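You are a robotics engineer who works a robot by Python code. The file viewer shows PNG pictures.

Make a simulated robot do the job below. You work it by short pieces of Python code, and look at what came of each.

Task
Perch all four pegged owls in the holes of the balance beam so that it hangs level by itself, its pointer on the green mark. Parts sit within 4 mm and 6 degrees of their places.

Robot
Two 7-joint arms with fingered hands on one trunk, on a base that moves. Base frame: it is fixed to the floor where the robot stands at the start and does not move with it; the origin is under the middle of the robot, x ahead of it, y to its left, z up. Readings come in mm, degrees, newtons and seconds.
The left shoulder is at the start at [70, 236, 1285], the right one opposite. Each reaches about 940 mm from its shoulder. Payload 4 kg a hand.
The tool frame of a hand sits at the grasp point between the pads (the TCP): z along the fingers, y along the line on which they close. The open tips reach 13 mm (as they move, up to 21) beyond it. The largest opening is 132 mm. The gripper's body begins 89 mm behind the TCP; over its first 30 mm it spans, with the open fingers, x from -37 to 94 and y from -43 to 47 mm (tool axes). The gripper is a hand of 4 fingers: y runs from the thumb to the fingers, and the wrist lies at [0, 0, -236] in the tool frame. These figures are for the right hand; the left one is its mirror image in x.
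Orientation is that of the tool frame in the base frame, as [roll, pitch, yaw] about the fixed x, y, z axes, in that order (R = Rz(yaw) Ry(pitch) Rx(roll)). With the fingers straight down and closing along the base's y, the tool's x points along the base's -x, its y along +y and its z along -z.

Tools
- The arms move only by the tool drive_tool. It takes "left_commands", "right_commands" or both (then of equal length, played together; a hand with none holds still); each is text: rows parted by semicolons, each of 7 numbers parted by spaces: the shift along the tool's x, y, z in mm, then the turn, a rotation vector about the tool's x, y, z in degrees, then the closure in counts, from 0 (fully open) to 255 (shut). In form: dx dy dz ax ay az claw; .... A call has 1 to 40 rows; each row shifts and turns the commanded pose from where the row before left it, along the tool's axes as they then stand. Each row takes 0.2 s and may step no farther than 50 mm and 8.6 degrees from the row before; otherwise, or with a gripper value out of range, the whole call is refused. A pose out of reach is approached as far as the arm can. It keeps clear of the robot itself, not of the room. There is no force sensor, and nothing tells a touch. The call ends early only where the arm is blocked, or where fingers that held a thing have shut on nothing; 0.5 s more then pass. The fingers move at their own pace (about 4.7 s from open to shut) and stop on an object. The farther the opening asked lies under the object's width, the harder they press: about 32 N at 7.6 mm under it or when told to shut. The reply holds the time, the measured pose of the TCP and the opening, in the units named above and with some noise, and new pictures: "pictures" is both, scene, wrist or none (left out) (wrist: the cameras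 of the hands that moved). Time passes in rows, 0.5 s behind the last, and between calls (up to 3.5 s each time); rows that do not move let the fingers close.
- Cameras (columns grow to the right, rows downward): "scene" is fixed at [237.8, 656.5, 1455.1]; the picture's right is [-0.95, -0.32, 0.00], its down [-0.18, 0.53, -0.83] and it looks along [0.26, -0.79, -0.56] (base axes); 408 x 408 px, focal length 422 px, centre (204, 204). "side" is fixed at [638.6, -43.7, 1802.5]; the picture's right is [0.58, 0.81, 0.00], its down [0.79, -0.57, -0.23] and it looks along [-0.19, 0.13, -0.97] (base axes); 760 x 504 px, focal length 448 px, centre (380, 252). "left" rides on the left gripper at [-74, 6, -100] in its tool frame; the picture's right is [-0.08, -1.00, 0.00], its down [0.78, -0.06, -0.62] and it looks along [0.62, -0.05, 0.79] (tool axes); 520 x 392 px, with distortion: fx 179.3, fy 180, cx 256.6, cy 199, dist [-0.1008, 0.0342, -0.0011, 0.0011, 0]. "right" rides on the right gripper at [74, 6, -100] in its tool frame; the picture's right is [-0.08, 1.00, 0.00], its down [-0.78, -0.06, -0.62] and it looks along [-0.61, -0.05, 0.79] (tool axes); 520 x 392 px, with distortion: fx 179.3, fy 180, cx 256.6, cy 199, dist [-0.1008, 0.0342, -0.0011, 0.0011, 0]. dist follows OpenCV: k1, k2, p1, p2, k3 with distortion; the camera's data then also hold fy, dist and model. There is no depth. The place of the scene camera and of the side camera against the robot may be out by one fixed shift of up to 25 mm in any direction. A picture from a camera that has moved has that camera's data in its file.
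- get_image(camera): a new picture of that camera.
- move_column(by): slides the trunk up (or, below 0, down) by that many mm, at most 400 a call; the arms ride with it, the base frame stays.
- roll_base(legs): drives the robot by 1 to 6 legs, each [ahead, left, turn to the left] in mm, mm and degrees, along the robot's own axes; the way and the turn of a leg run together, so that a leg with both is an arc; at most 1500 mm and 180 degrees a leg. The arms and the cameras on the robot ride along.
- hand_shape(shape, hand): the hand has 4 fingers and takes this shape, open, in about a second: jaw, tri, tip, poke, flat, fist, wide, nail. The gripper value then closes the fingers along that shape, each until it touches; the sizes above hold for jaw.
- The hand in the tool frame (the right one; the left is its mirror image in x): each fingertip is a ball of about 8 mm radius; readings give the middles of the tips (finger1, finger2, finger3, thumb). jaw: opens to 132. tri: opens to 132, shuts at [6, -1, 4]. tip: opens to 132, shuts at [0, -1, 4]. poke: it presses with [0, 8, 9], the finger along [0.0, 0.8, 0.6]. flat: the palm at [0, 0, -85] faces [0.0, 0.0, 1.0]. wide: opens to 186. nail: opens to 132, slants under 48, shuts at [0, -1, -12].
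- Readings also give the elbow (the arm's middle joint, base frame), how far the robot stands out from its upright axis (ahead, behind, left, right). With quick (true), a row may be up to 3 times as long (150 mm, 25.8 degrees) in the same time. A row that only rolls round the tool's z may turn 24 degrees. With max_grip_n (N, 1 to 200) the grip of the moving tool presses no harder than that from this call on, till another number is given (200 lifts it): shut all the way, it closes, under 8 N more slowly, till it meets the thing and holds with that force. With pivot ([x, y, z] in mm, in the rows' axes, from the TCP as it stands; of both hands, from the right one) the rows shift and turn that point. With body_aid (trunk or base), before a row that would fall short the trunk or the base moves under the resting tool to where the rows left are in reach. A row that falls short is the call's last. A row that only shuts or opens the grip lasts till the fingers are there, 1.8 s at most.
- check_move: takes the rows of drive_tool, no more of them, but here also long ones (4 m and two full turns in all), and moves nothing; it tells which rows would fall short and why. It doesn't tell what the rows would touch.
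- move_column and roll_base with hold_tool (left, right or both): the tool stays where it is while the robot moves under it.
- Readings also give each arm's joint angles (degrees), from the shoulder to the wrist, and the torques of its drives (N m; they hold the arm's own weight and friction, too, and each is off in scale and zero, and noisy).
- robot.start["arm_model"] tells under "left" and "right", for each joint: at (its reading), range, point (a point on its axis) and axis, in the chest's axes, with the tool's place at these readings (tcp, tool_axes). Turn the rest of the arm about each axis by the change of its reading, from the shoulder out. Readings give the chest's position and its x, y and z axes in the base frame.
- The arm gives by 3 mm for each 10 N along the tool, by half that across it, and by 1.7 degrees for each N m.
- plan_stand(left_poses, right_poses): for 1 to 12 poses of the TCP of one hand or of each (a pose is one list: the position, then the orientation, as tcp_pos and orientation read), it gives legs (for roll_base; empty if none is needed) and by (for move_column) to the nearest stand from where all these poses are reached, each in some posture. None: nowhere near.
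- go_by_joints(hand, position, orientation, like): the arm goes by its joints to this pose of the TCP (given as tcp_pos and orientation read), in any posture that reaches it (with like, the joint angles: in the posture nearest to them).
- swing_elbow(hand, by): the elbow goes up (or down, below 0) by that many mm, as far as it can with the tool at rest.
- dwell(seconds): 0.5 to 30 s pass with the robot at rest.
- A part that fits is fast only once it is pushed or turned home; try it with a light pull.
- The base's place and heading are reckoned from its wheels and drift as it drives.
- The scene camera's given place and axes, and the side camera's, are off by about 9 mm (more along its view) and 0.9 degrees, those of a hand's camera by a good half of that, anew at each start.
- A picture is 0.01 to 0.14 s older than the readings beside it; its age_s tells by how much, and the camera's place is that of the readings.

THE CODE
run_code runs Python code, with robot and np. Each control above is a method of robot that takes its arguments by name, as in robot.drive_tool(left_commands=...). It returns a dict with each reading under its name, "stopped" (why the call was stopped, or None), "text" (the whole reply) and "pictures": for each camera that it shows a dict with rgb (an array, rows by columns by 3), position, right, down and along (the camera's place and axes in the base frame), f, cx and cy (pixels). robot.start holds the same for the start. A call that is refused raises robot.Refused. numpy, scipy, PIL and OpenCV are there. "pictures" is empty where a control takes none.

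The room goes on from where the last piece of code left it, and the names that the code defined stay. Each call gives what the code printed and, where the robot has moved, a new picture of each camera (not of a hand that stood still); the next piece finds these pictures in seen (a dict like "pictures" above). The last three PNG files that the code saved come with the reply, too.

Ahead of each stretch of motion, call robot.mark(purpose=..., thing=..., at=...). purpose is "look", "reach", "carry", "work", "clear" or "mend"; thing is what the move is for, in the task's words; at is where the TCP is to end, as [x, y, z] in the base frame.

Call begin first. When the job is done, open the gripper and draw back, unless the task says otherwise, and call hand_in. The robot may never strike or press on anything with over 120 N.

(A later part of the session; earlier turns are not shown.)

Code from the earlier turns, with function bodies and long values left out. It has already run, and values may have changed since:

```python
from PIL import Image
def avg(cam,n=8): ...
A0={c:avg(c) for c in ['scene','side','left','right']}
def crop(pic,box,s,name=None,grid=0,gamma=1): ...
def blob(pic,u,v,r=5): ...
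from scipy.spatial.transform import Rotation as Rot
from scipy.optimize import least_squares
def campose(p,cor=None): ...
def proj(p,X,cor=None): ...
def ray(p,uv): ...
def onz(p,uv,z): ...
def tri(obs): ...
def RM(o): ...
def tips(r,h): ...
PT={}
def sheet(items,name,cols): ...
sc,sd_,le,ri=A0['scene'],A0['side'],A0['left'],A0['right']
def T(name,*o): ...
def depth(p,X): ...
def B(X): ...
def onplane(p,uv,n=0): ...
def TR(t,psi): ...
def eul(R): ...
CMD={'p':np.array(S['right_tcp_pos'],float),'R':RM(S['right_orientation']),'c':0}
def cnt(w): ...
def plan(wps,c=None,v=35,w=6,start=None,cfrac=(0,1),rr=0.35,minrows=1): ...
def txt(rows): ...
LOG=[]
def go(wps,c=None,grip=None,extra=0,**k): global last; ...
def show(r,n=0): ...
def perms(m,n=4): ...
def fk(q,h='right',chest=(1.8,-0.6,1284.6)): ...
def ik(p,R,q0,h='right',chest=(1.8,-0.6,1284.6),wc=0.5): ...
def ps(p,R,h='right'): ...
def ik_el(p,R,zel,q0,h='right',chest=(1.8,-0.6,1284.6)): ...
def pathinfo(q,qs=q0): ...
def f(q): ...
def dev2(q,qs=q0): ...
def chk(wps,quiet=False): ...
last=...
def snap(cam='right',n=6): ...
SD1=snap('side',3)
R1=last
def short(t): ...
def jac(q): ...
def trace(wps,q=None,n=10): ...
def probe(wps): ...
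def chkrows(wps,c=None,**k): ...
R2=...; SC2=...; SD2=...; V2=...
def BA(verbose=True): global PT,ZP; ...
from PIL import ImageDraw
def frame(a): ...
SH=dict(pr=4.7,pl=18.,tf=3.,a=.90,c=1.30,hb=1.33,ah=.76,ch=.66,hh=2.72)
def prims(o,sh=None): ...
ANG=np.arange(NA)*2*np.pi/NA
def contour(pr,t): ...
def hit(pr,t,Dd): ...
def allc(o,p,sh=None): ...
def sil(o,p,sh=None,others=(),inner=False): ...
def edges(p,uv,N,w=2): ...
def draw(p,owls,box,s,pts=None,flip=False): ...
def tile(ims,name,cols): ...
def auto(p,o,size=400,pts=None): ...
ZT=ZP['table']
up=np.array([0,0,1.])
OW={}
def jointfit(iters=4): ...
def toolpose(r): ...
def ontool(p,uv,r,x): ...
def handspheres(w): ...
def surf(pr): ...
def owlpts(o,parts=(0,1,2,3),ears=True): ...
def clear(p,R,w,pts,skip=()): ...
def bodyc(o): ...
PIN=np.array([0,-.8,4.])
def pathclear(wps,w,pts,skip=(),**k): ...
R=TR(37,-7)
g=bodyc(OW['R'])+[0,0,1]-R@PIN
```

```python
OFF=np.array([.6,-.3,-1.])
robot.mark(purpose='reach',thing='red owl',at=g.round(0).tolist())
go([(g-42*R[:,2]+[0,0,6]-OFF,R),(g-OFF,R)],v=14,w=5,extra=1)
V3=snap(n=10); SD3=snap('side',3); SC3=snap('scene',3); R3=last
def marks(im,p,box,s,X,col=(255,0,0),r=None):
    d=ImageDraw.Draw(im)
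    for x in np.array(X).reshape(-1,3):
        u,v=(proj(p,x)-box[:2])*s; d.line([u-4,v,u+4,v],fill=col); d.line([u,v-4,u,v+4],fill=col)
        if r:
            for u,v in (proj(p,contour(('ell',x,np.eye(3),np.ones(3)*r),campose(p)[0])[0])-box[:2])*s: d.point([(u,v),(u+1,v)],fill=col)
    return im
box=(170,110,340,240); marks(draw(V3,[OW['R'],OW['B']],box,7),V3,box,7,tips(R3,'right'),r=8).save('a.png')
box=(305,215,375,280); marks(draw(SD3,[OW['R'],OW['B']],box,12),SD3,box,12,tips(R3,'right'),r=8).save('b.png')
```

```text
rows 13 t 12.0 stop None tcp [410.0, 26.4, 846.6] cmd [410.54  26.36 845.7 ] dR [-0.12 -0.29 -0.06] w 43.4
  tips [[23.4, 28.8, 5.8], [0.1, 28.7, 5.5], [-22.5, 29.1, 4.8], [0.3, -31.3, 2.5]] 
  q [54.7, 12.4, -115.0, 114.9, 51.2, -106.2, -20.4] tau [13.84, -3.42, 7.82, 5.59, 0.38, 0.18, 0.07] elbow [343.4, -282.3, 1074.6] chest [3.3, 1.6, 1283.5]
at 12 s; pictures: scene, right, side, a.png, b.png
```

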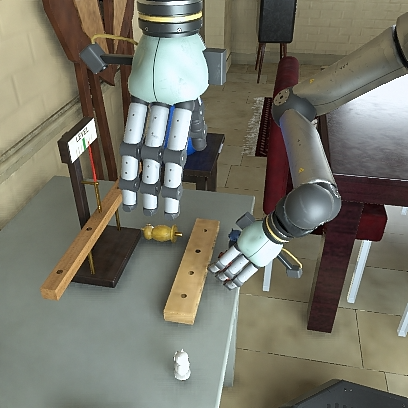

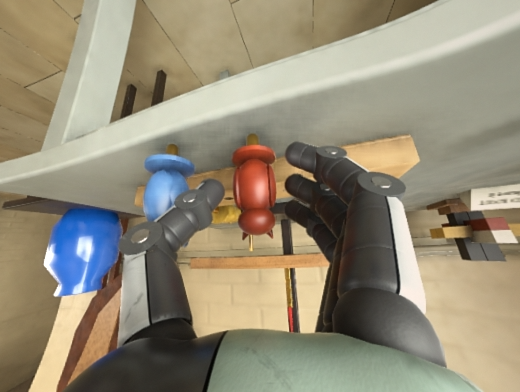

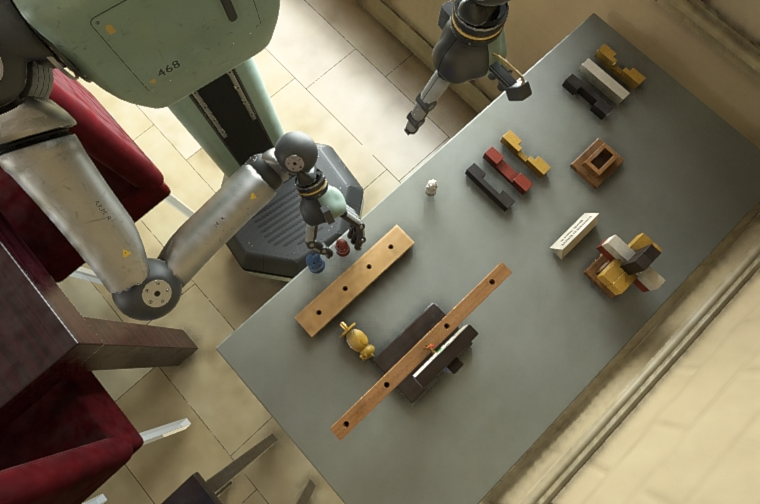

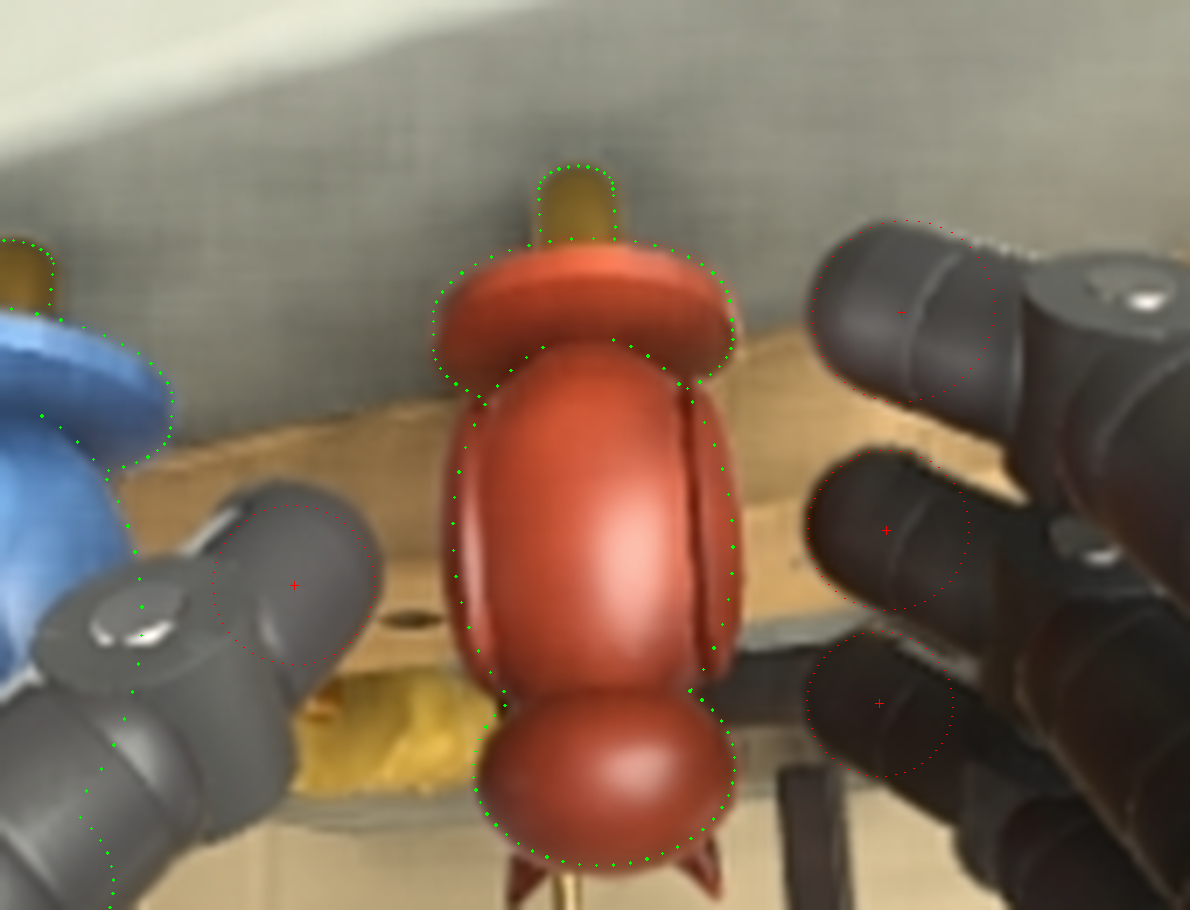

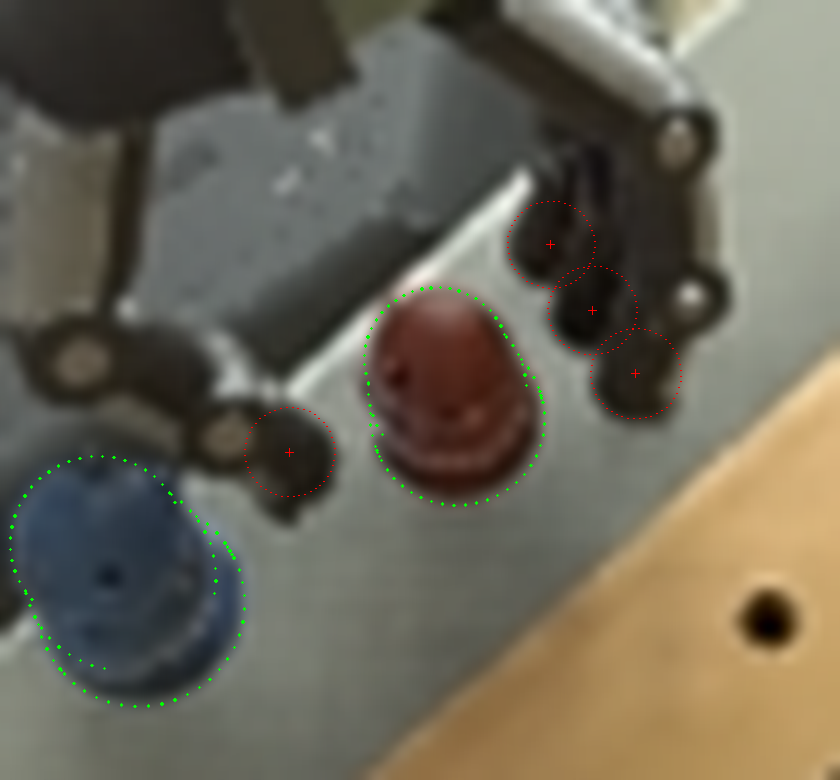

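```python
def grip(w,n=None,rows=1):
    global last
    c=cnt(w); kw={} if n is None else {'max_grip_n':n}
    r=robot.drive_tool(right_commands=txt([[0]*6+[c]]*rows),**kw); CMD['c']=c; last=r; LOG.append((dict(CMD),r)); show(r); return r
def shots():
    v=snap(n=10); v['r']=last; return v,snap('side',3),snap('scene',3),last
grip(22,12)
V4,SD4,SC4,R4=shots()
box=(170,110,340,240); marks(draw(V4,[OW['R'],OW['B']],box,7),V4,box,7,tips(R4,'right'),r=8).save('a.png')
box=(305,215,375,280); marks(draw(SD4,[OW['R'],OW['B']],box,12),SD4,box,12,tips(R4,'right'),r=8).save('b.png')
```

```text
rows 0 t 13.9 stop None tcp [409.9, 26.7, 846.9] cmd [410.54  26.36 845.7 ] dR [-0.04 -0.3   0.  ] w 24.2
  tips [[22.7, 14.8, 2.7], [-0.1, 23.6, 5.9], [-22.7, 14.0, 2.5], [-0.1, -18.1, 2.5]] 
  q [54.7, 12.4, -115.0, 115.0, 51.2, -106.2, -20.3] tau [13.28, -3.31, 7.86, 5.08, 0.48, 0.17, 0.0] elbow [343.4, -282.3, 1074.6] chest [3.3, 1.7, 1283.6]
at 14 s; pictures: scene, right, side, a.png, b.png
```

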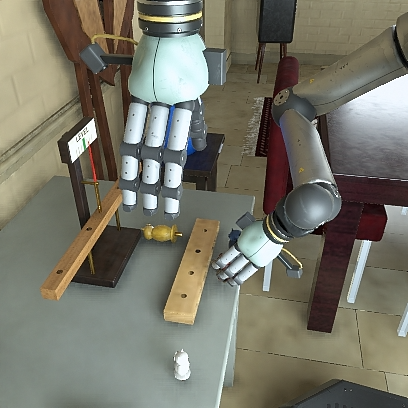

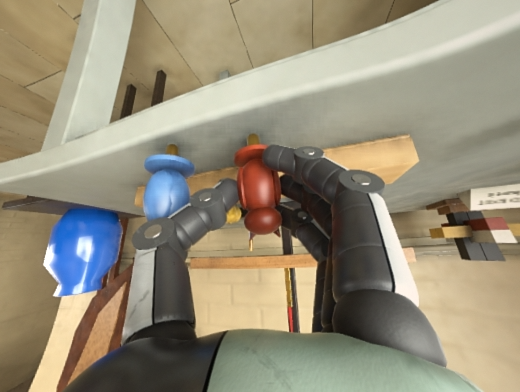

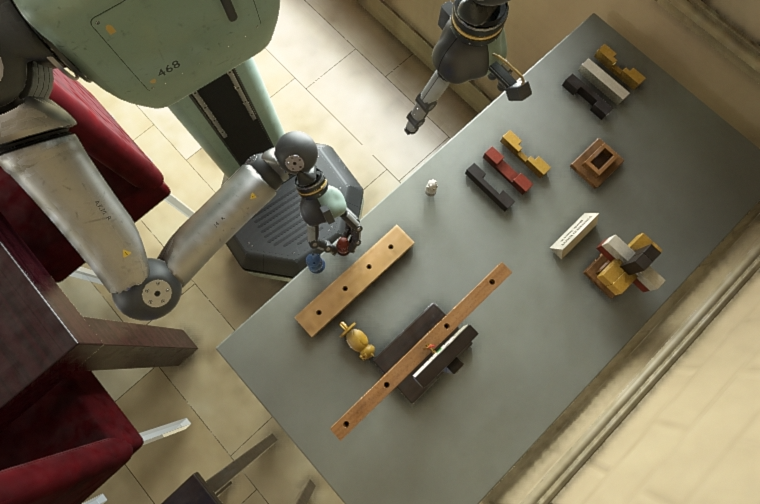

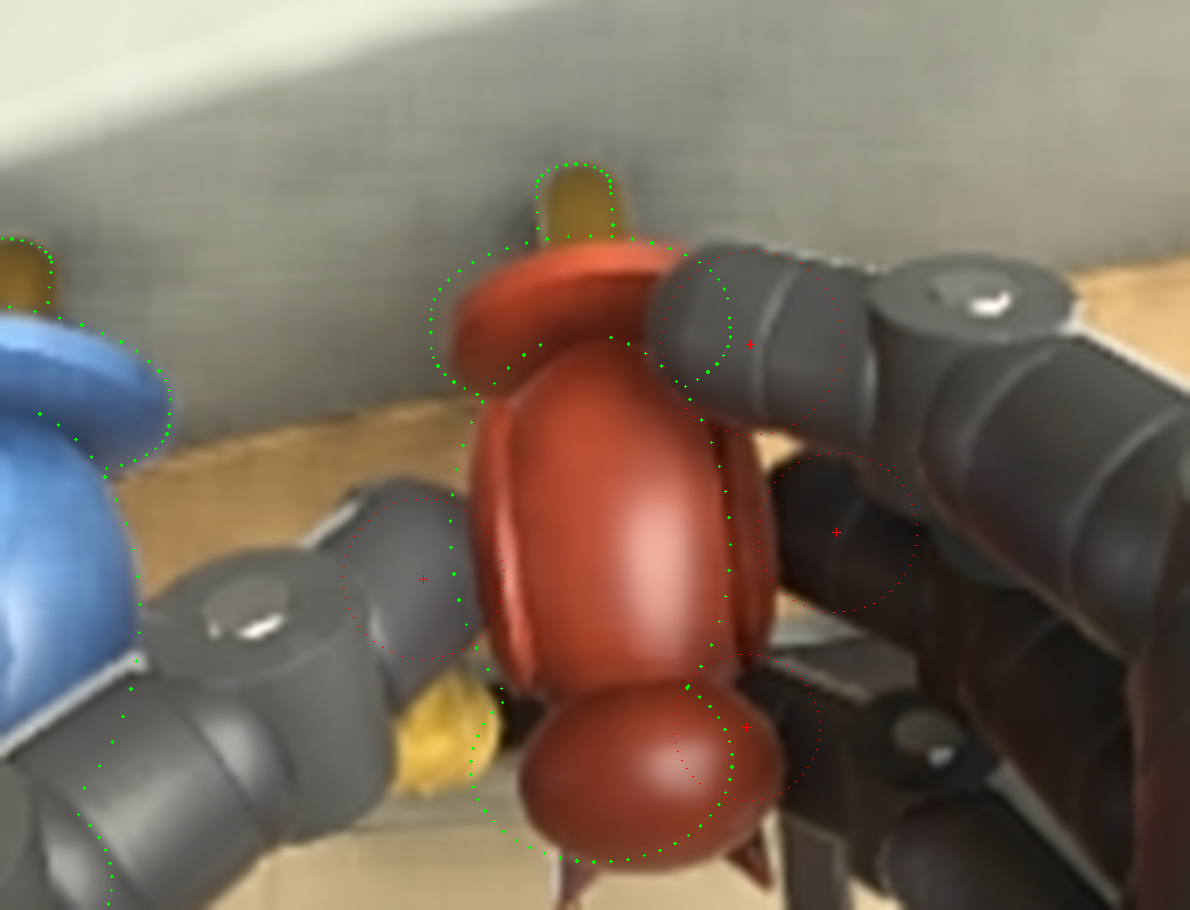

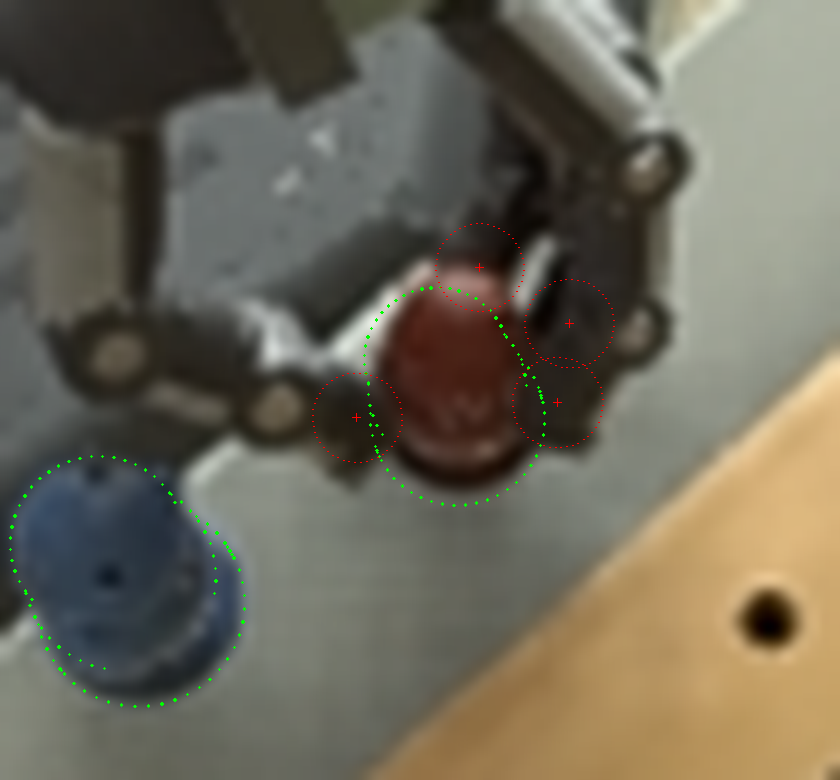

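```python
def fingerprims(r,grow=1.):
    tp,Rt=toolpose(r); ft=np.array(r['right_fingertips']); out=[]
    for i in range(4):
        w=43+((abs(ft[i,1])-(28.8 if i<3 else 31.3))*2); Sx,lab=handspheres(w); n='f%d'%(i+1) if i<3 else 't'
        for s,l in zip(Sx,lab):
            if l.startswith(n) and l[-1] in 'bc23D': out.append(('ell',tp+Rt@s[:3],np.eye(3),np.ones(3)*(s[3]+grow)))
    return out
def visible(p,X,oth):
    t,_=campose(p); ok=np.ones(len(X),bool)
    for q in oth: ok&=hit(q,t,X-t)>1.0
    return ok
def fitowl(o,views,r,free=(),parts=(0,1,3),ws=(6,4,2.5,1.5,1.5),prior=None,verbose=True):
    """views: list of (pic,sigma,offset_sigma)"""
    o=dict(o); sh=dict(SH); oth=fingerprims(r) if r else []; off=np.zeros((len(views),2))
    for w in ws:
        data=[]
        for j,(p,sg,so) in enumerate(views):
            i,N,part=sil(o,p,sh); X=allc(o,p,sh)[i]; m=visible(p,X,oth)&np.isin(part,parts if w<3 else (0,1,2,3))
            E,G=edges(p,proj(p,X)+off[j],N,w if p['cam']=='right' else max(1.5,w/3)); m&=G>7; data.append((i[m],N[m],E[m]))
        F=frame(o['ax']); nf=len(free)
        def un(x):
            a=F@np.r_[np.radians(x[3:5]),1]; o2=dict(p=x[:3],ax=a/np.linalg.norm(a),s=o['s']); s2=dict(sh)
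            for k,v in zip(free,x[5:5+nf]):
                if k=='s': o2['s']=v
                else: s2[k]=v
            return o2,s2,x[5+nf:].reshape(-1,2)
        def f(x):
            o2,s2,of=un(x); rr=np.concatenate([((proj(p,allc(o2,p,s2)[i])+of[j]-E)*N).sum(1)/(sg*max(1,w/1.5)) for j,((p,sg,so),(i,N,E)) in enumerate(zip(views,data))])
            return np.r_[np.sign(rr)*np.sqrt(np.log1p(rr*rr)),(of/np.array([[v[2]] for v in views])).ravel(),prior(o2,s2) if prior else []]
        s=least_squares(f,np.r_[o['p'],0,0,[o['s'] if k=='s' else sh[k] for k in free],off.ravel()],max_nfev=25); o,sh,off=un(s.x)
    sd=np.sqrt(np.diag(np.linalg.pinv(s.jac.T@s.jac)))
    if verbose: print('p',o['p'],'tilt',np.degrees(o['ax'][:2]),'tip',o['p']-sh['pl']*o['ax'],'sd',sd[:5+nf],{k:round(float(v),3) for k,v in zip(free,s.x[5:])},'off',off.ravel(),'n',[len(d[0]) for d in data],'rms',np.sqrt(np.mean(s.fun**2)).round(2))
    return o,sh,[d[2] for d in data]
o3,sh3,E3=fitowl(OW['R'],[(V3,.3,.2),(V2,.3,.4),(sd_,.6,.3)],R3,free=('s','pr','pl','tf','ah','ch','hh'),ws=(2,1.5,1.5),prior=lambda o,s:np.r_[np.degrees(o['ax'][:2])/.1,(o['p'][2]-s['pl']-ZT)/.5])
SH.update(sh3); OW['R']=o3
o3b,_,_=fitowl(o3,[(V3,.3,.001)],R3,ws=(1.5,1.5))
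o4,_,E4=fitowl(dict(p=o3['p']+[0,1.8,0],ax=np.array([0,.07,1]),s=o3['s']),[(V4,.3,.001)],R4)
o4b,_,E4b=fitowl(o4,[(V4,.3,.001),(SD4,.5,.3)],R4,ws=(1.5,1.5))
tile([auto(V3,o3,600,E3[0]),auto(V4,o4,600,E4[0]),auto(SD4,o4b,500,E4b[1])],'a.png',3)
```

```text
p [413.07  25.24 817.03] tilt [-0.02 -0.11] tip [413.08  25.27 800.17] sd [0.36 0.14 0.25 0.09 0.06 0.07 0.1  0.19 0.22 0.   0.01 0.01] {'s': 15.903, 'pr': 4.16, 'pl': 16.863, 'tf': 3.092, 'ah': 0.786, 'ch': 0.597, 'hh': 2.825} off [ 0.07  0.14 -0.25 -0.2  -0.2  -0.21] n [92, 78, 62] rms 0.74
p [413.05  25.28 817.15] tilt [ 0.07 -0.1 ] tip [413.03  25.31 800.29] sd [0.15 0.05 0.07 0.29 0.09] {} off [-0. -0.] n [92] rms 0.69
p [412.8   27.09 817.68] tilt [-0.44  3.36] tip [412.93  26.1  800.84] sd [0.16 0.07 0.07 0.33 0.1 ] {} off [-0. -0.] n [76] rms 0.76
p [412.74  27.1  817.68] tilt [-0.31  3.35] tip [412.83  26.12 800.85] sd [0.16 0.07 0.07 0.3  0.1 ] {} off [ 0.   -0.   -0.13 -0.11] n [76, 41] rms 0.69
at 14 s; pictures: a.png
```

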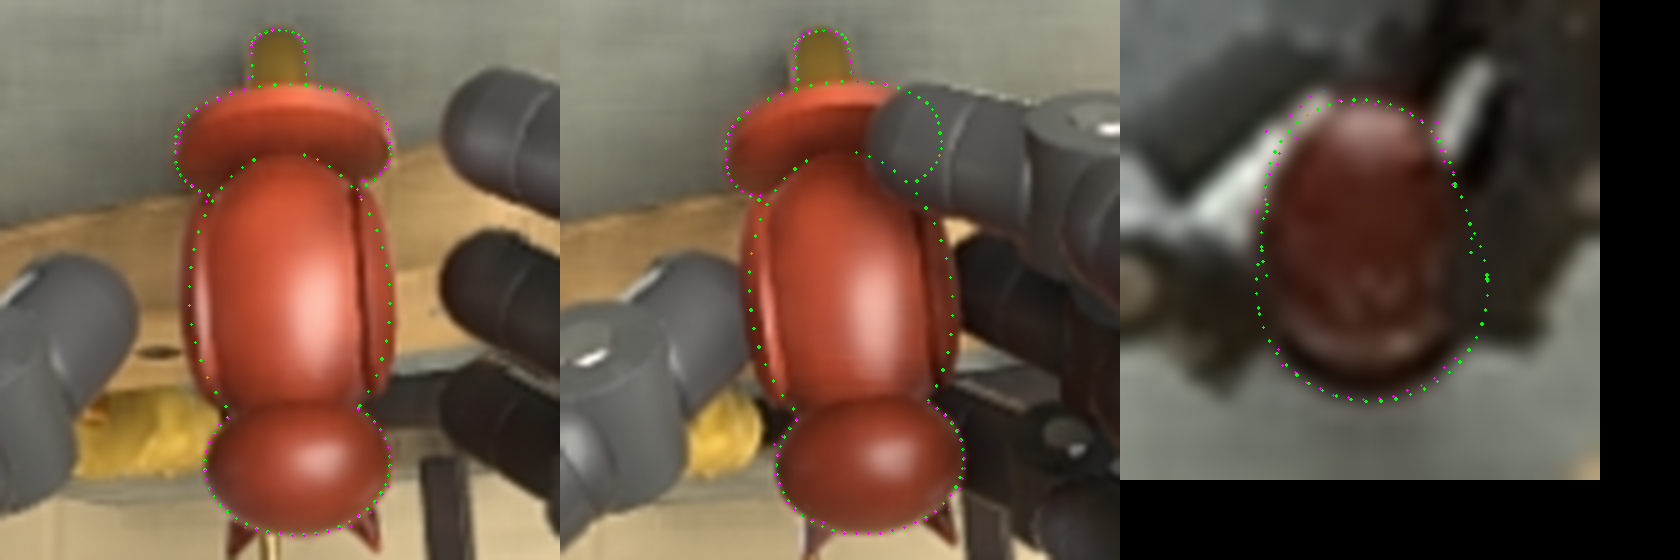

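```python
c0=(PT['eA']+PT['eB']+PT['eC']+PT['eD'])/4; c0[2]=ZP['beam']
ub=PT['b4']-PT['b1']; ub[2]=0; ub/=np.linalg.norm(ub); nb=np.array([ub[1],-ub[0],0])
DH=[float(B(PT['b%d'%i])[0]) for i in (1,2,3,4)]; print(c0,DH,[B(PT[k]) for k in ('eA','eB','eC','eD','piv')])
BM=dict(L=225.3,w=13.5,h=23.5,hp=72.3,hr=5.3)
def beamF(th,d=(0,0,0)):
    """th>0: left (+y) end down. returns origin on top face, axes (s,n,up)"""
    a=np.radians(th); s=ub*np.cos(a)-up*np.sin(a); u=up*np.cos(a)+ub*np.sin(a)
    return c0+np.array(d)+BM['hp']*(up-u),np.array([s,nb,u]).T
def hole(i,th,d=(0,0,0)):
    o,F=beamF(th,d); return o+DH[i-1]*F[:,0],F[:,2]
def beampts(th):
    o,F=beamF(th); q=[[s,n,z] for s in np.arange(-226,227,3) for n,z in [(-13.5,0),(-7,0),(0,0),(7,0),(13.5,0),(-13.5,-8),(-13.5,-16),(-13.5,-23.5)]]
    q+=[[s,n,z] for z in np.arange(0,165,3) for s in(-5,5) for n in (-4,4)]
    st=[[s,n,z] for s in np.arange(-57,58,6) for n in (8,) for z in np.arange(144,190,5)]+[[s,25,z] for s in (-10,0,10) for z in np.arange(-105,150,5)]+[[0,-9,72]]+[[s,n,-105.5] for s in np.arange(-90,91,5) for n in np.arange(-52,53,8)]+[[s,0,z] for s in (-74,74) for z in np.arange(-105,-36,4)]
    return np.r_[o+np.array(q)@F.T,c0+np.array(st)@np.array([ub,nb,up])]
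MP=np.array([73.8,5.0,-100.7]); MR=Rot.from_rotvec([-28.9,-31.2,90.6],degrees=True).as_matrix()
def camtool(V):
    campose(V); Rt=V['_R']@MR.T; return np.array(V['position'])-Rt@MP,Rt
def inhand(o,V):
    tp,Rt=camtool(V); return dict(p=(o['p']-tp)@Rt,ax=o['ax']@Rt,s=o['s'])
def toworld(h,p,R): return dict(p=p+R@h['p'],ax=R@h['ax'],s=h['s'])
def align(a,b):
    v=np.cross(a,b); n=np.linalg.norm(v); return Rot.from_rotvec(v/n*np.arctan2(n,a@b)).as_matrix() if n>1e-9 else np.eye(3)
def posefor(h,tip,ax,R0):
    R=align(R0@h['ax'],ax)@R0; return tip-R@(h['p']-SH['pl']*h['ax']),R
for V,Rr in [(V3,R3),(V4,R4)]: print(camtool(V)[0],Rr['right_tcp_pos'],Rot.from_matrix(camtool(V)[1]@CMD['R'].T).as_rotvec(degrees=True))
hR=inhand(o4b,V4); print(hR)
hp_,hu=hole(3,0); p0,Rp=posefor(hR,hp_-SH['pl']*hu,hu,TR(37,6))
print(p0,clear(p0,Rp,24,beampts(0)),clear(p0,Rp,58,beampts(0)),clear(p0,Rp,58,beampts(10)))
p1,_=posefor(hR,hp_+10*hu,hu,TR(37,6))
wps=[(CMD['p']+[-2,5,70],CMD['R']),(p1+[-75,-10,32],Rp),(p1+[-4,0,24],Rp),(p1,Rp)]
print(pathclear(wps,26,owlpts(OW['B'])),pathclear(wps,26,beampts(0)),chkrows(wps,v=28))
```

```text
[683.08  36.21 924.43] [-197.96748005116297, -97.95639823822697, 58.38866587455899, 182.31041227655007] [array([-224.57,  -13.78,  924.18]), array([-225.01,   13.28,  924.31]), array([225.02,  13.64, 924.36]), array([224.56, -13.13, 924.66]), array([ -0.15,   0.68, 996.76])]
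[411.42  25.46 845.21] [410.0, 26.4, 846.6] [-0.1  -0.19 -0.12]
[411.34  25.72 845.55] [409.9, 26.7, 846.9] [-0.08 -0.21 -0.09]
{'p': array([15.88,  1.57, 22.93]), 'ax': array([-0.59,  0.06, -0.8 ]), 's': np.float64(15.902716483973972)}
[674.85  90.88 952.18] (3.1, 'f1c') (-2.6, 'tD') (1.5, 'tD')
(11.6, 't2', [410.0, 26.0, 847.0]) (7.7, 'tD', [675.0, 91.0, 979.0]) ok
at 14 s; pictures: scene, side
```

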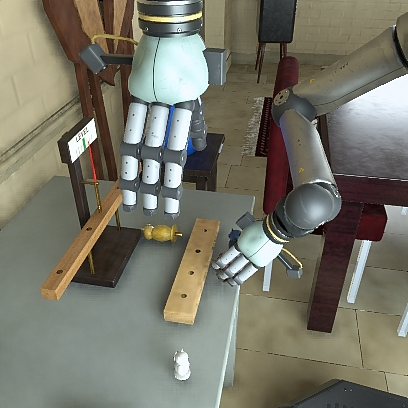

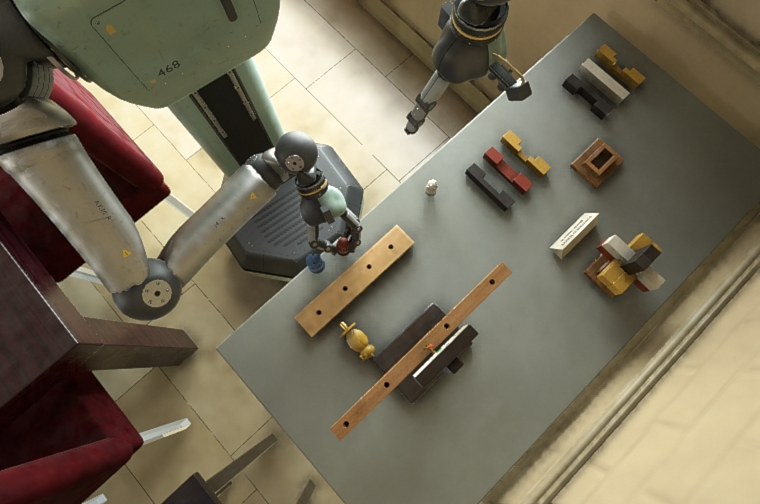

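```python
for psi in (6,0,-6,-12):
    p0,Rp=posefor(hR,hp_-SH['pl']*hu,hu,TR(37,psi)); p1=p0+(SH['pl']+10)*hu
    wps=[(CMD['p']+[-2,5,70],CMD['R']),(p1+[-75,-5,28],Rp),(p1+[-4,0,20],Rp),(p1,Rp)]
    print(psi,[clear(p0,Rp,w,beampts(0),sk) for w,sk in [(14,()),(26,('f1c',)),(48,('f1c',)),(48,())]],pathclear(wps,26,beampts(0)),chkrows(wps+[(p0,Rp),(p0-70*Rp[:,2],Rp)],v=28))
```

```text
6 [(2.7, 'f1c'), (7.7, 'tD'), (0.3, 'tD'), (0.3, 'tD')] (7.7, 'tD', [675.0, 91.0, 979.0]) ok
0 [(2.6, 'f1c'), (10.3, 'tD'), (4.2, 'tD'), (3.6, 'f1c')] (10.3, 'tD', [675.0, 91.0, 979.0]) ok
-6 [(2.5, 'f1c'), (13.5, 'tD'), (8.6, 'tD'), (3.8, 'f1c')] (13.5, 'tD', [674.0, 91.0, 979.0]) ok
-12 [(2.8, 'f1c'), (15.8, 't3'), (11.1, 't3'), (3.7, 'f1c')] (17.0, 'tD', [674.0, 91.0, 979.0]) ok
at 14 s; pictures: scene, side
```

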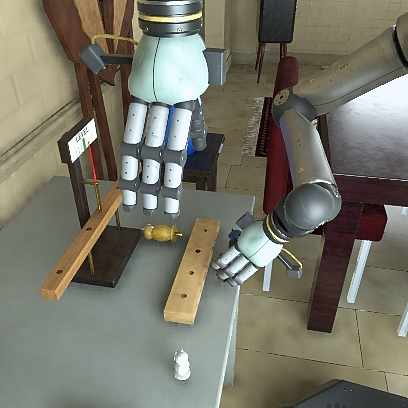

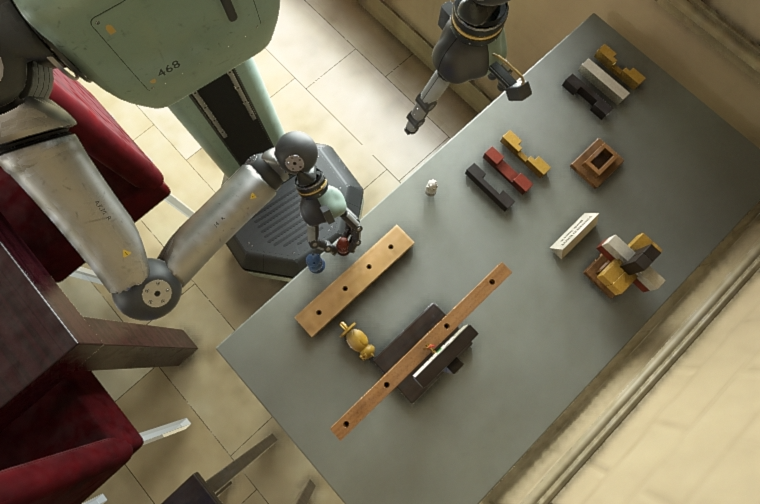

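```python
p0,Rp=posefor(hR,hp_-SH['pl']*hu,hu,TR(37,-3)); p1=p0+(SH['pl']+10)*hu
wps=[(CMD['p']+[-2,5,70],CMD['R']),(p1+[-75,-5,24],Rp),(p1+[-4,0,16],Rp),(p1,Rp)]
robot.mark(purpose='carry',thing='red owl',at=p0.round(0).tolist())
go(wps,v=26,extra=1)
V5,SD5,SC5,R5=shots()
o5,_,E5=fitowl(toworld(hR,*camtool(V5)),[(V5,.3,.001)],R5); print(inhand(o5,V5))
def beamlines(th,d=(0,0,0),bm=None):
    bm=bm or BM; o,F=beamF(th,d); L,w,h=bm['L'],bm['w'],bm['h']; ss=np.linspace(-1,1,91)[1:-1]*L; Q=[];Tg=[];lab=[]
    for l,n,z in [('tf',-w,0),('tb',w,0),('bf',-w,-h)]: Q+=[[s,n,z] for s in ss]; Tg+=[[1,0,0]]*len(ss); lab+=[l]*len(ss)
    for g in (-1,1):
        Q+=[[g*L,-w,-h*k] for k in (.2,.4,.6,.8)]+[[g*L,w*k,0] for k in (-.6,-.2,.2,.6)]; Tg+=[[0,0,1]]*4+[[0,1,0]]*4; lab+=['end']*8
    for i,s in enumerate(DH):
        a=ANG[::2]; Q+=list(np.c_[s+bm['hr']*np.cos(a),bm['hr']*np.sin(a),0*a]); Tg+=list(np.c_[-np.sin(a),np.cos(a),0*a]); lab+=['h%d'%(i+1)]*len(a)
    return o+np.array(Q)@F.T,np.array(Tg,float)@F.T,np.array(lab)
def drawbeam(im,p,box,s,th,d=(0,0,0)):
    dr=ImageDraw.Draw(im)
    for u,v in (proj(p,beamlines(th,d)[0])-box[:2])*s: dr.ellipse([u-1,v-1,u+1,v+1],fill=(0,255,255))
    return im
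box=(190,85,330,190); drawbeam(draw(V5,[o5],box,8),V5,box,8,0).save('a.png')
box=(415,285,480,350); drawbeam(draw(SD5,[o5],box,12),SD5,box,12,0).save('b.png')
box=(55,170,130,250); drawbeam(draw(SC5,[o5],box,11),SC5,box,11,0).save('c.png')
```

```text
rows 18 t 17.8 stop None tcp [673.8, 91.7, 978.3] cmd [674.35  91.   979.05] dR [-0.09  0.04  0.13] w 23.8
  tips [[23.5, 18.3, 5.2], [0.1, 19.3, 4.5], [-22.8, 19.3, 5.3], [0.3, -21.1, 3.0]] 
  q [43.1, -10.6, -52.9, 77.5, 48.2, -88.8, -80.3] tau [17.82, -10.19, 3.83, 7.45, 0.03, 0.57, 0.1] elbow [313.8, -148.9, 1049.6] chest [4.8, 1.1, 1283.4]
p [659.51  93.83 956.28] tilt [-7.63 -4.01] tip [661.75  95.02 939.61] sd [0.55 0.21 0.38 0.49 0.25] {} off [ 0. -0.] n [22] rms 1.21
{'p': array([23.86,  1.33,  7.25]), 'ax': array([-0.49, -0.03, -0.87]), 's': np.float64(15.902716483973972)}
at 18 s; pictures: scene, right, side, a.png, b.png, c.png
```

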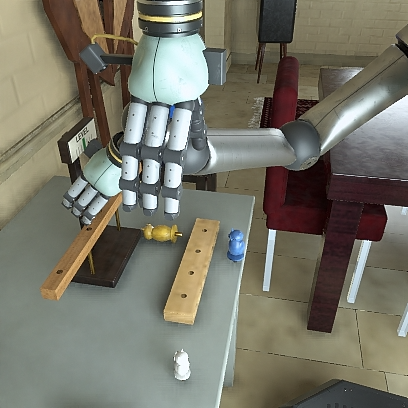

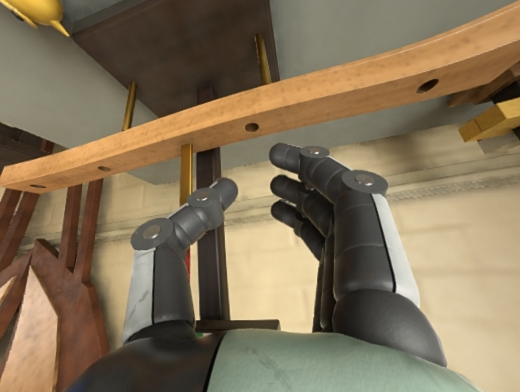

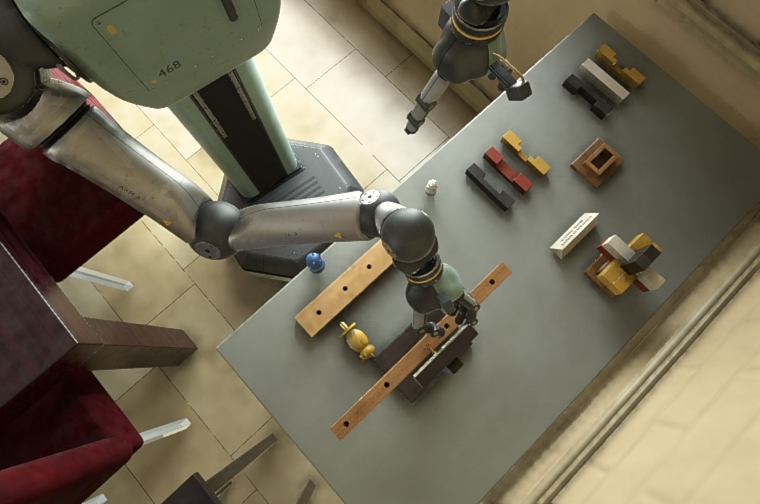

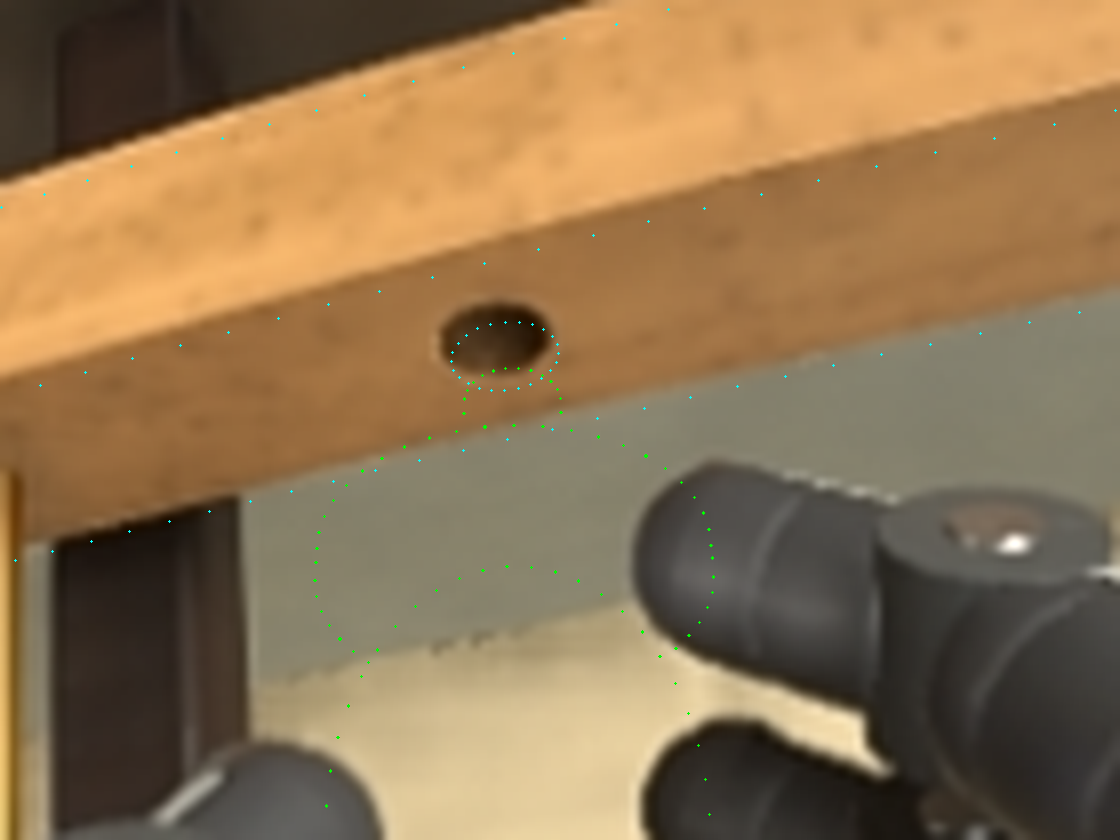

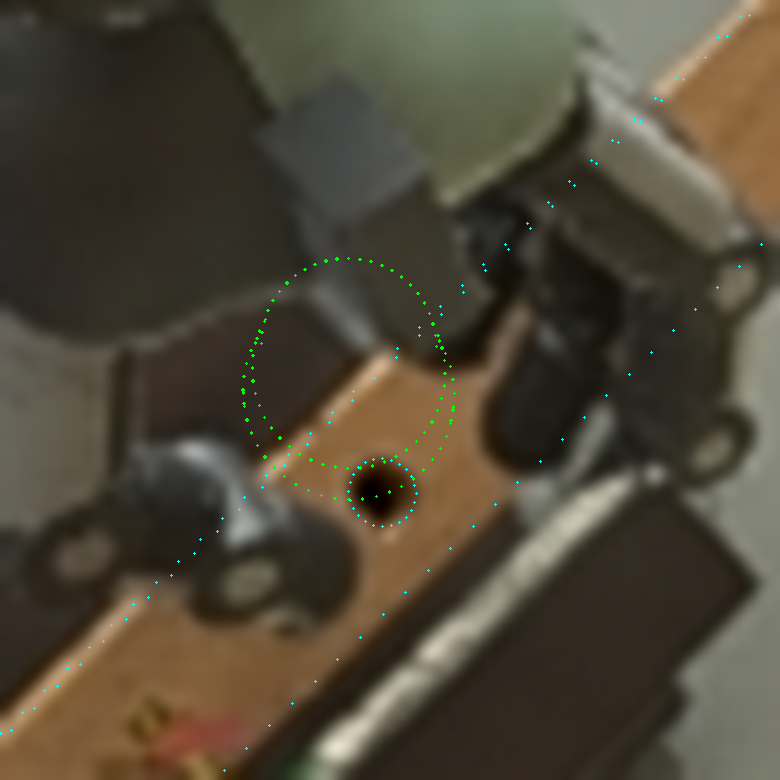

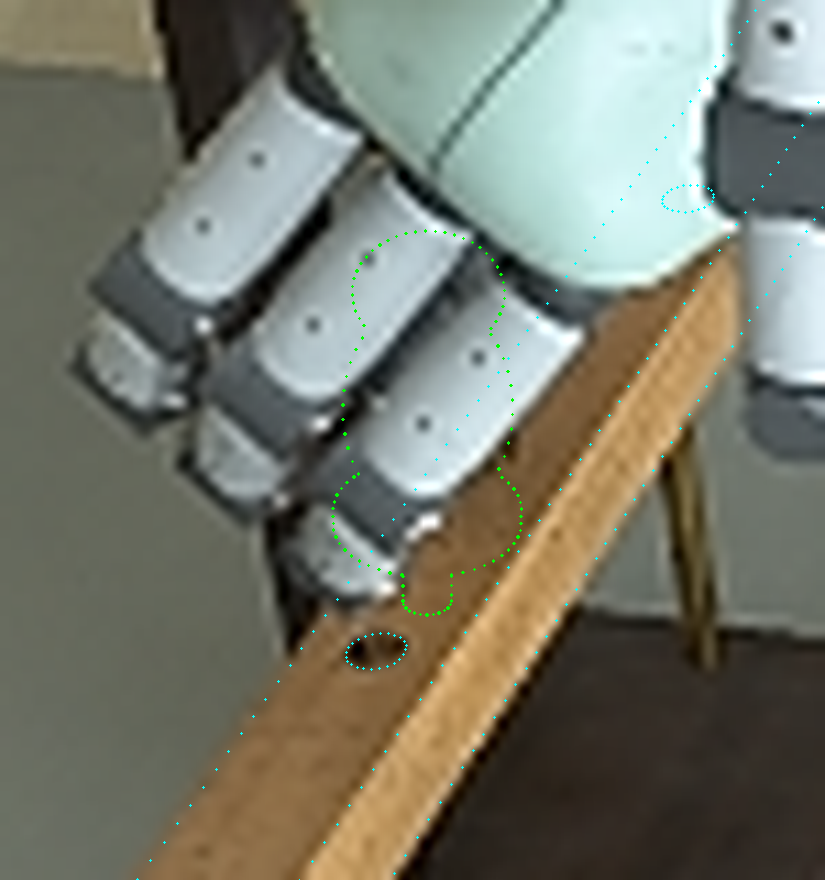

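```python
L5=snap('left',10); SD5=snap('side',4); SC5=snap('scene',4)
crop(L5,(130,0,520,330),3,'a.png',20,0.8)
crop(SD5,(60,60,460,420),3,'b.png',20,0.7)
crop(SC5,(0,150,408,408),3,'c.png',20,0.7)
```

```text
at 18 s; pictures: a.png, b.png, c.png
```

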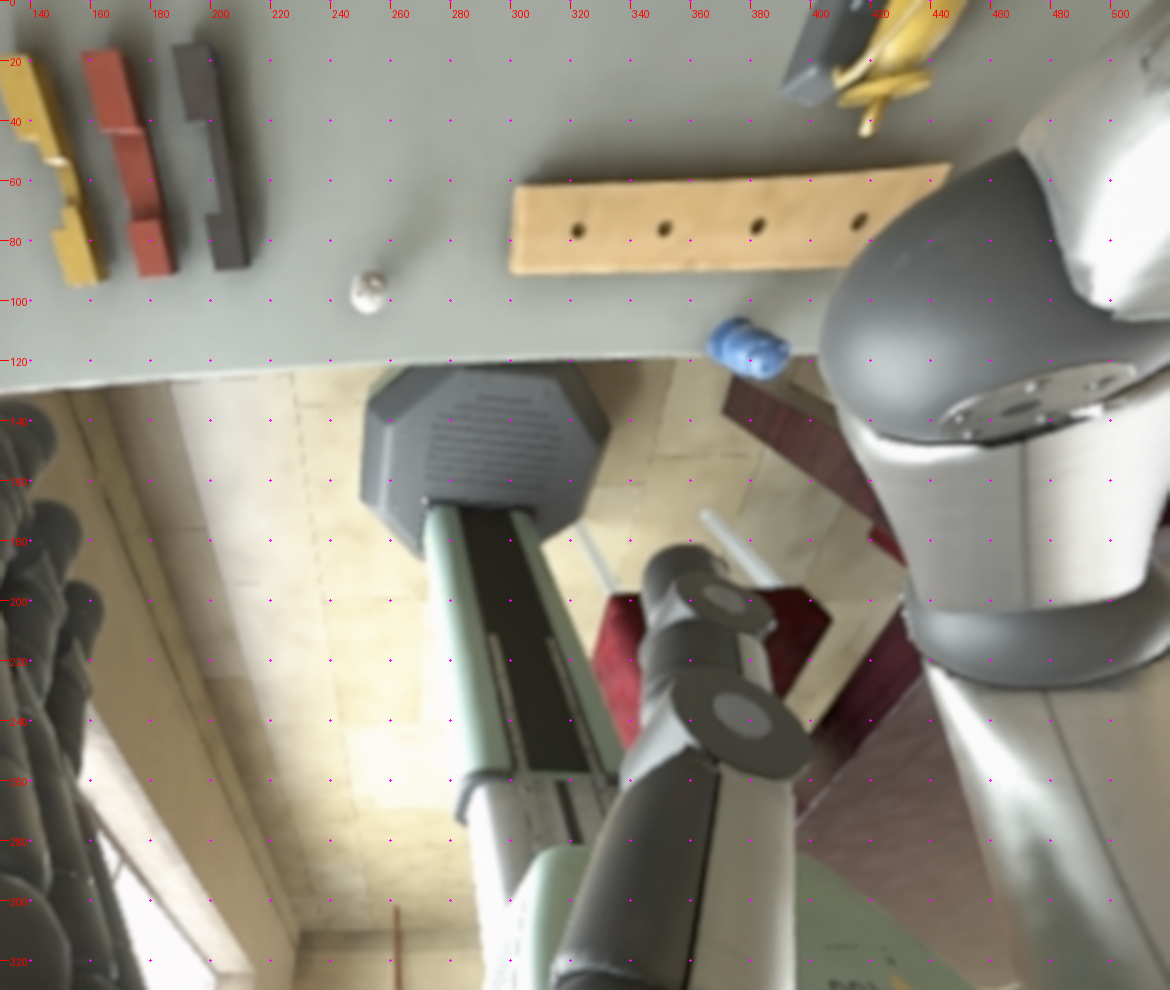

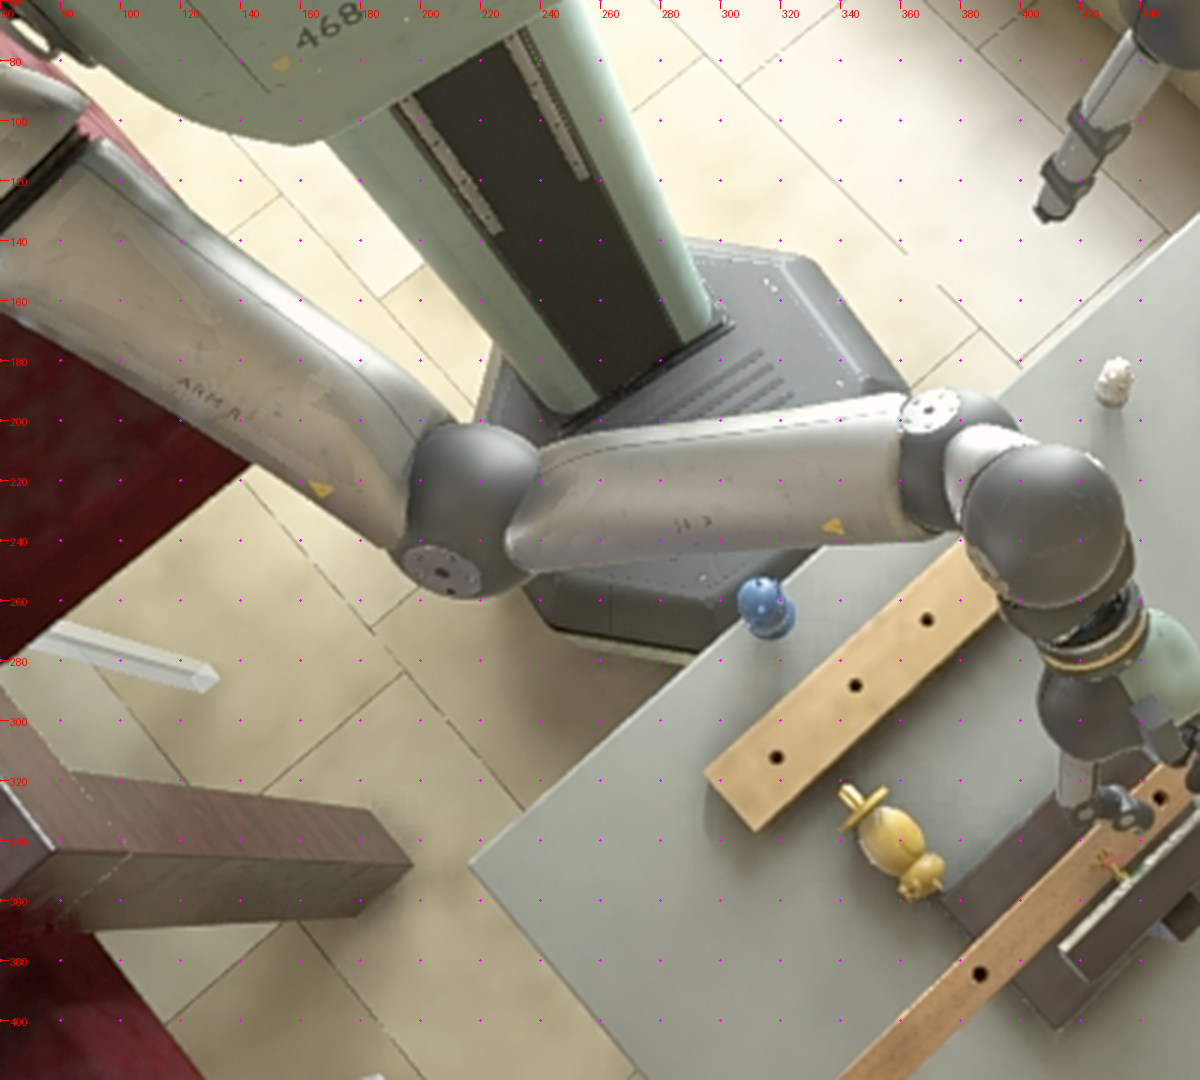

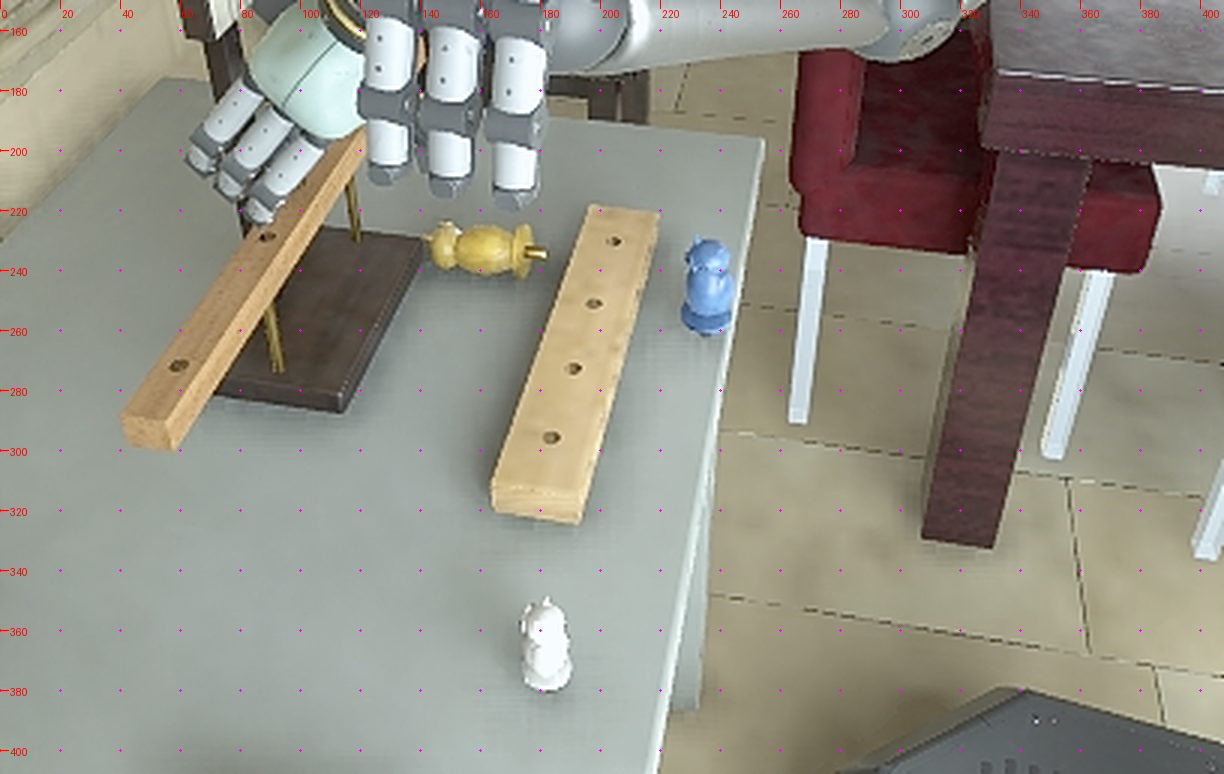

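```python
def redness(p): a=p['rgbf']; return a[...,0]-(a[...,1]+a[...,2])/2
for n,a,b in [('a',A0['left'],L5),('b',A0['side'],SD5),('c',A0['scene'],SC5)]:
    d=np.clip(128+3*(b['rgbf']-a['rgbf']),0,255).astype(np.uint8); Image.fromarray(d).resize((d.shape[1]*2,d.shape[0]*2)).save(n+'.png')
print(R5['text'])
```

```text
clock: 17.8
left_tcp_pos: [411.1, 257.7, 1197.7]
left_orientation: [-180.0, 0.0, -179.9]
left_width: 131.7
left_shape: jaw
left_fingertips: [[-23.0, 74.5, 4.8], [0.5, 74.2, 5.2], [22.8, 73.9, 4.2], [-0.6, -75.9, 4.1]]
left_joint angles: [-13.4, 142.7, 34.8, 124.9, -62.3, 45.8, -109.8]
left_joint torques: [8.72, 4.36, 5.45, -5.86, 0.05, -0.01, -0.1]
left_elbow: [160.4, 431.6, 1558.2]
right_tcp_pos: [673.8, 91.7, 978.3]
right_orientation: [176.1, 36.4, 174.8]
right_width: 23.8
right_shape: jaw
right_fingertips: [[23.5, 18.3, 5.2], [0.1, 19.3, 4.5], [-22.8, 19.3, 5.3], [0.3, -21.1, 3.0]]
right_joint angles: [43.1, -10.6, -52.9, 77.5, 48.2, -88.8, -80.3]
right_joint torques: [17.82, -10.19, 3.83, 7.45, 0.03, 0.57, 0.1]
right_elbow: [313.8, -148.9, 1049.6]
right joints allow a turn about the tool's z of: [40.0, -280.0]
trunk travel left (down, up): [-764.0, 176.0]
robot x, y, heading: [-0.9, 0.2, 0.1]
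stands out: [710.0, 288.0, 515.0, 301.0]
chest position: [4.8, 1.1, 1283.4]
chest axes: [[1.0, 0.0, -0.0031], [0.0, 1.0, -0.0015], [0.0031, 0.0015, 1.0]]
at 18 s; pictures: a.png, b.png, c.png
```

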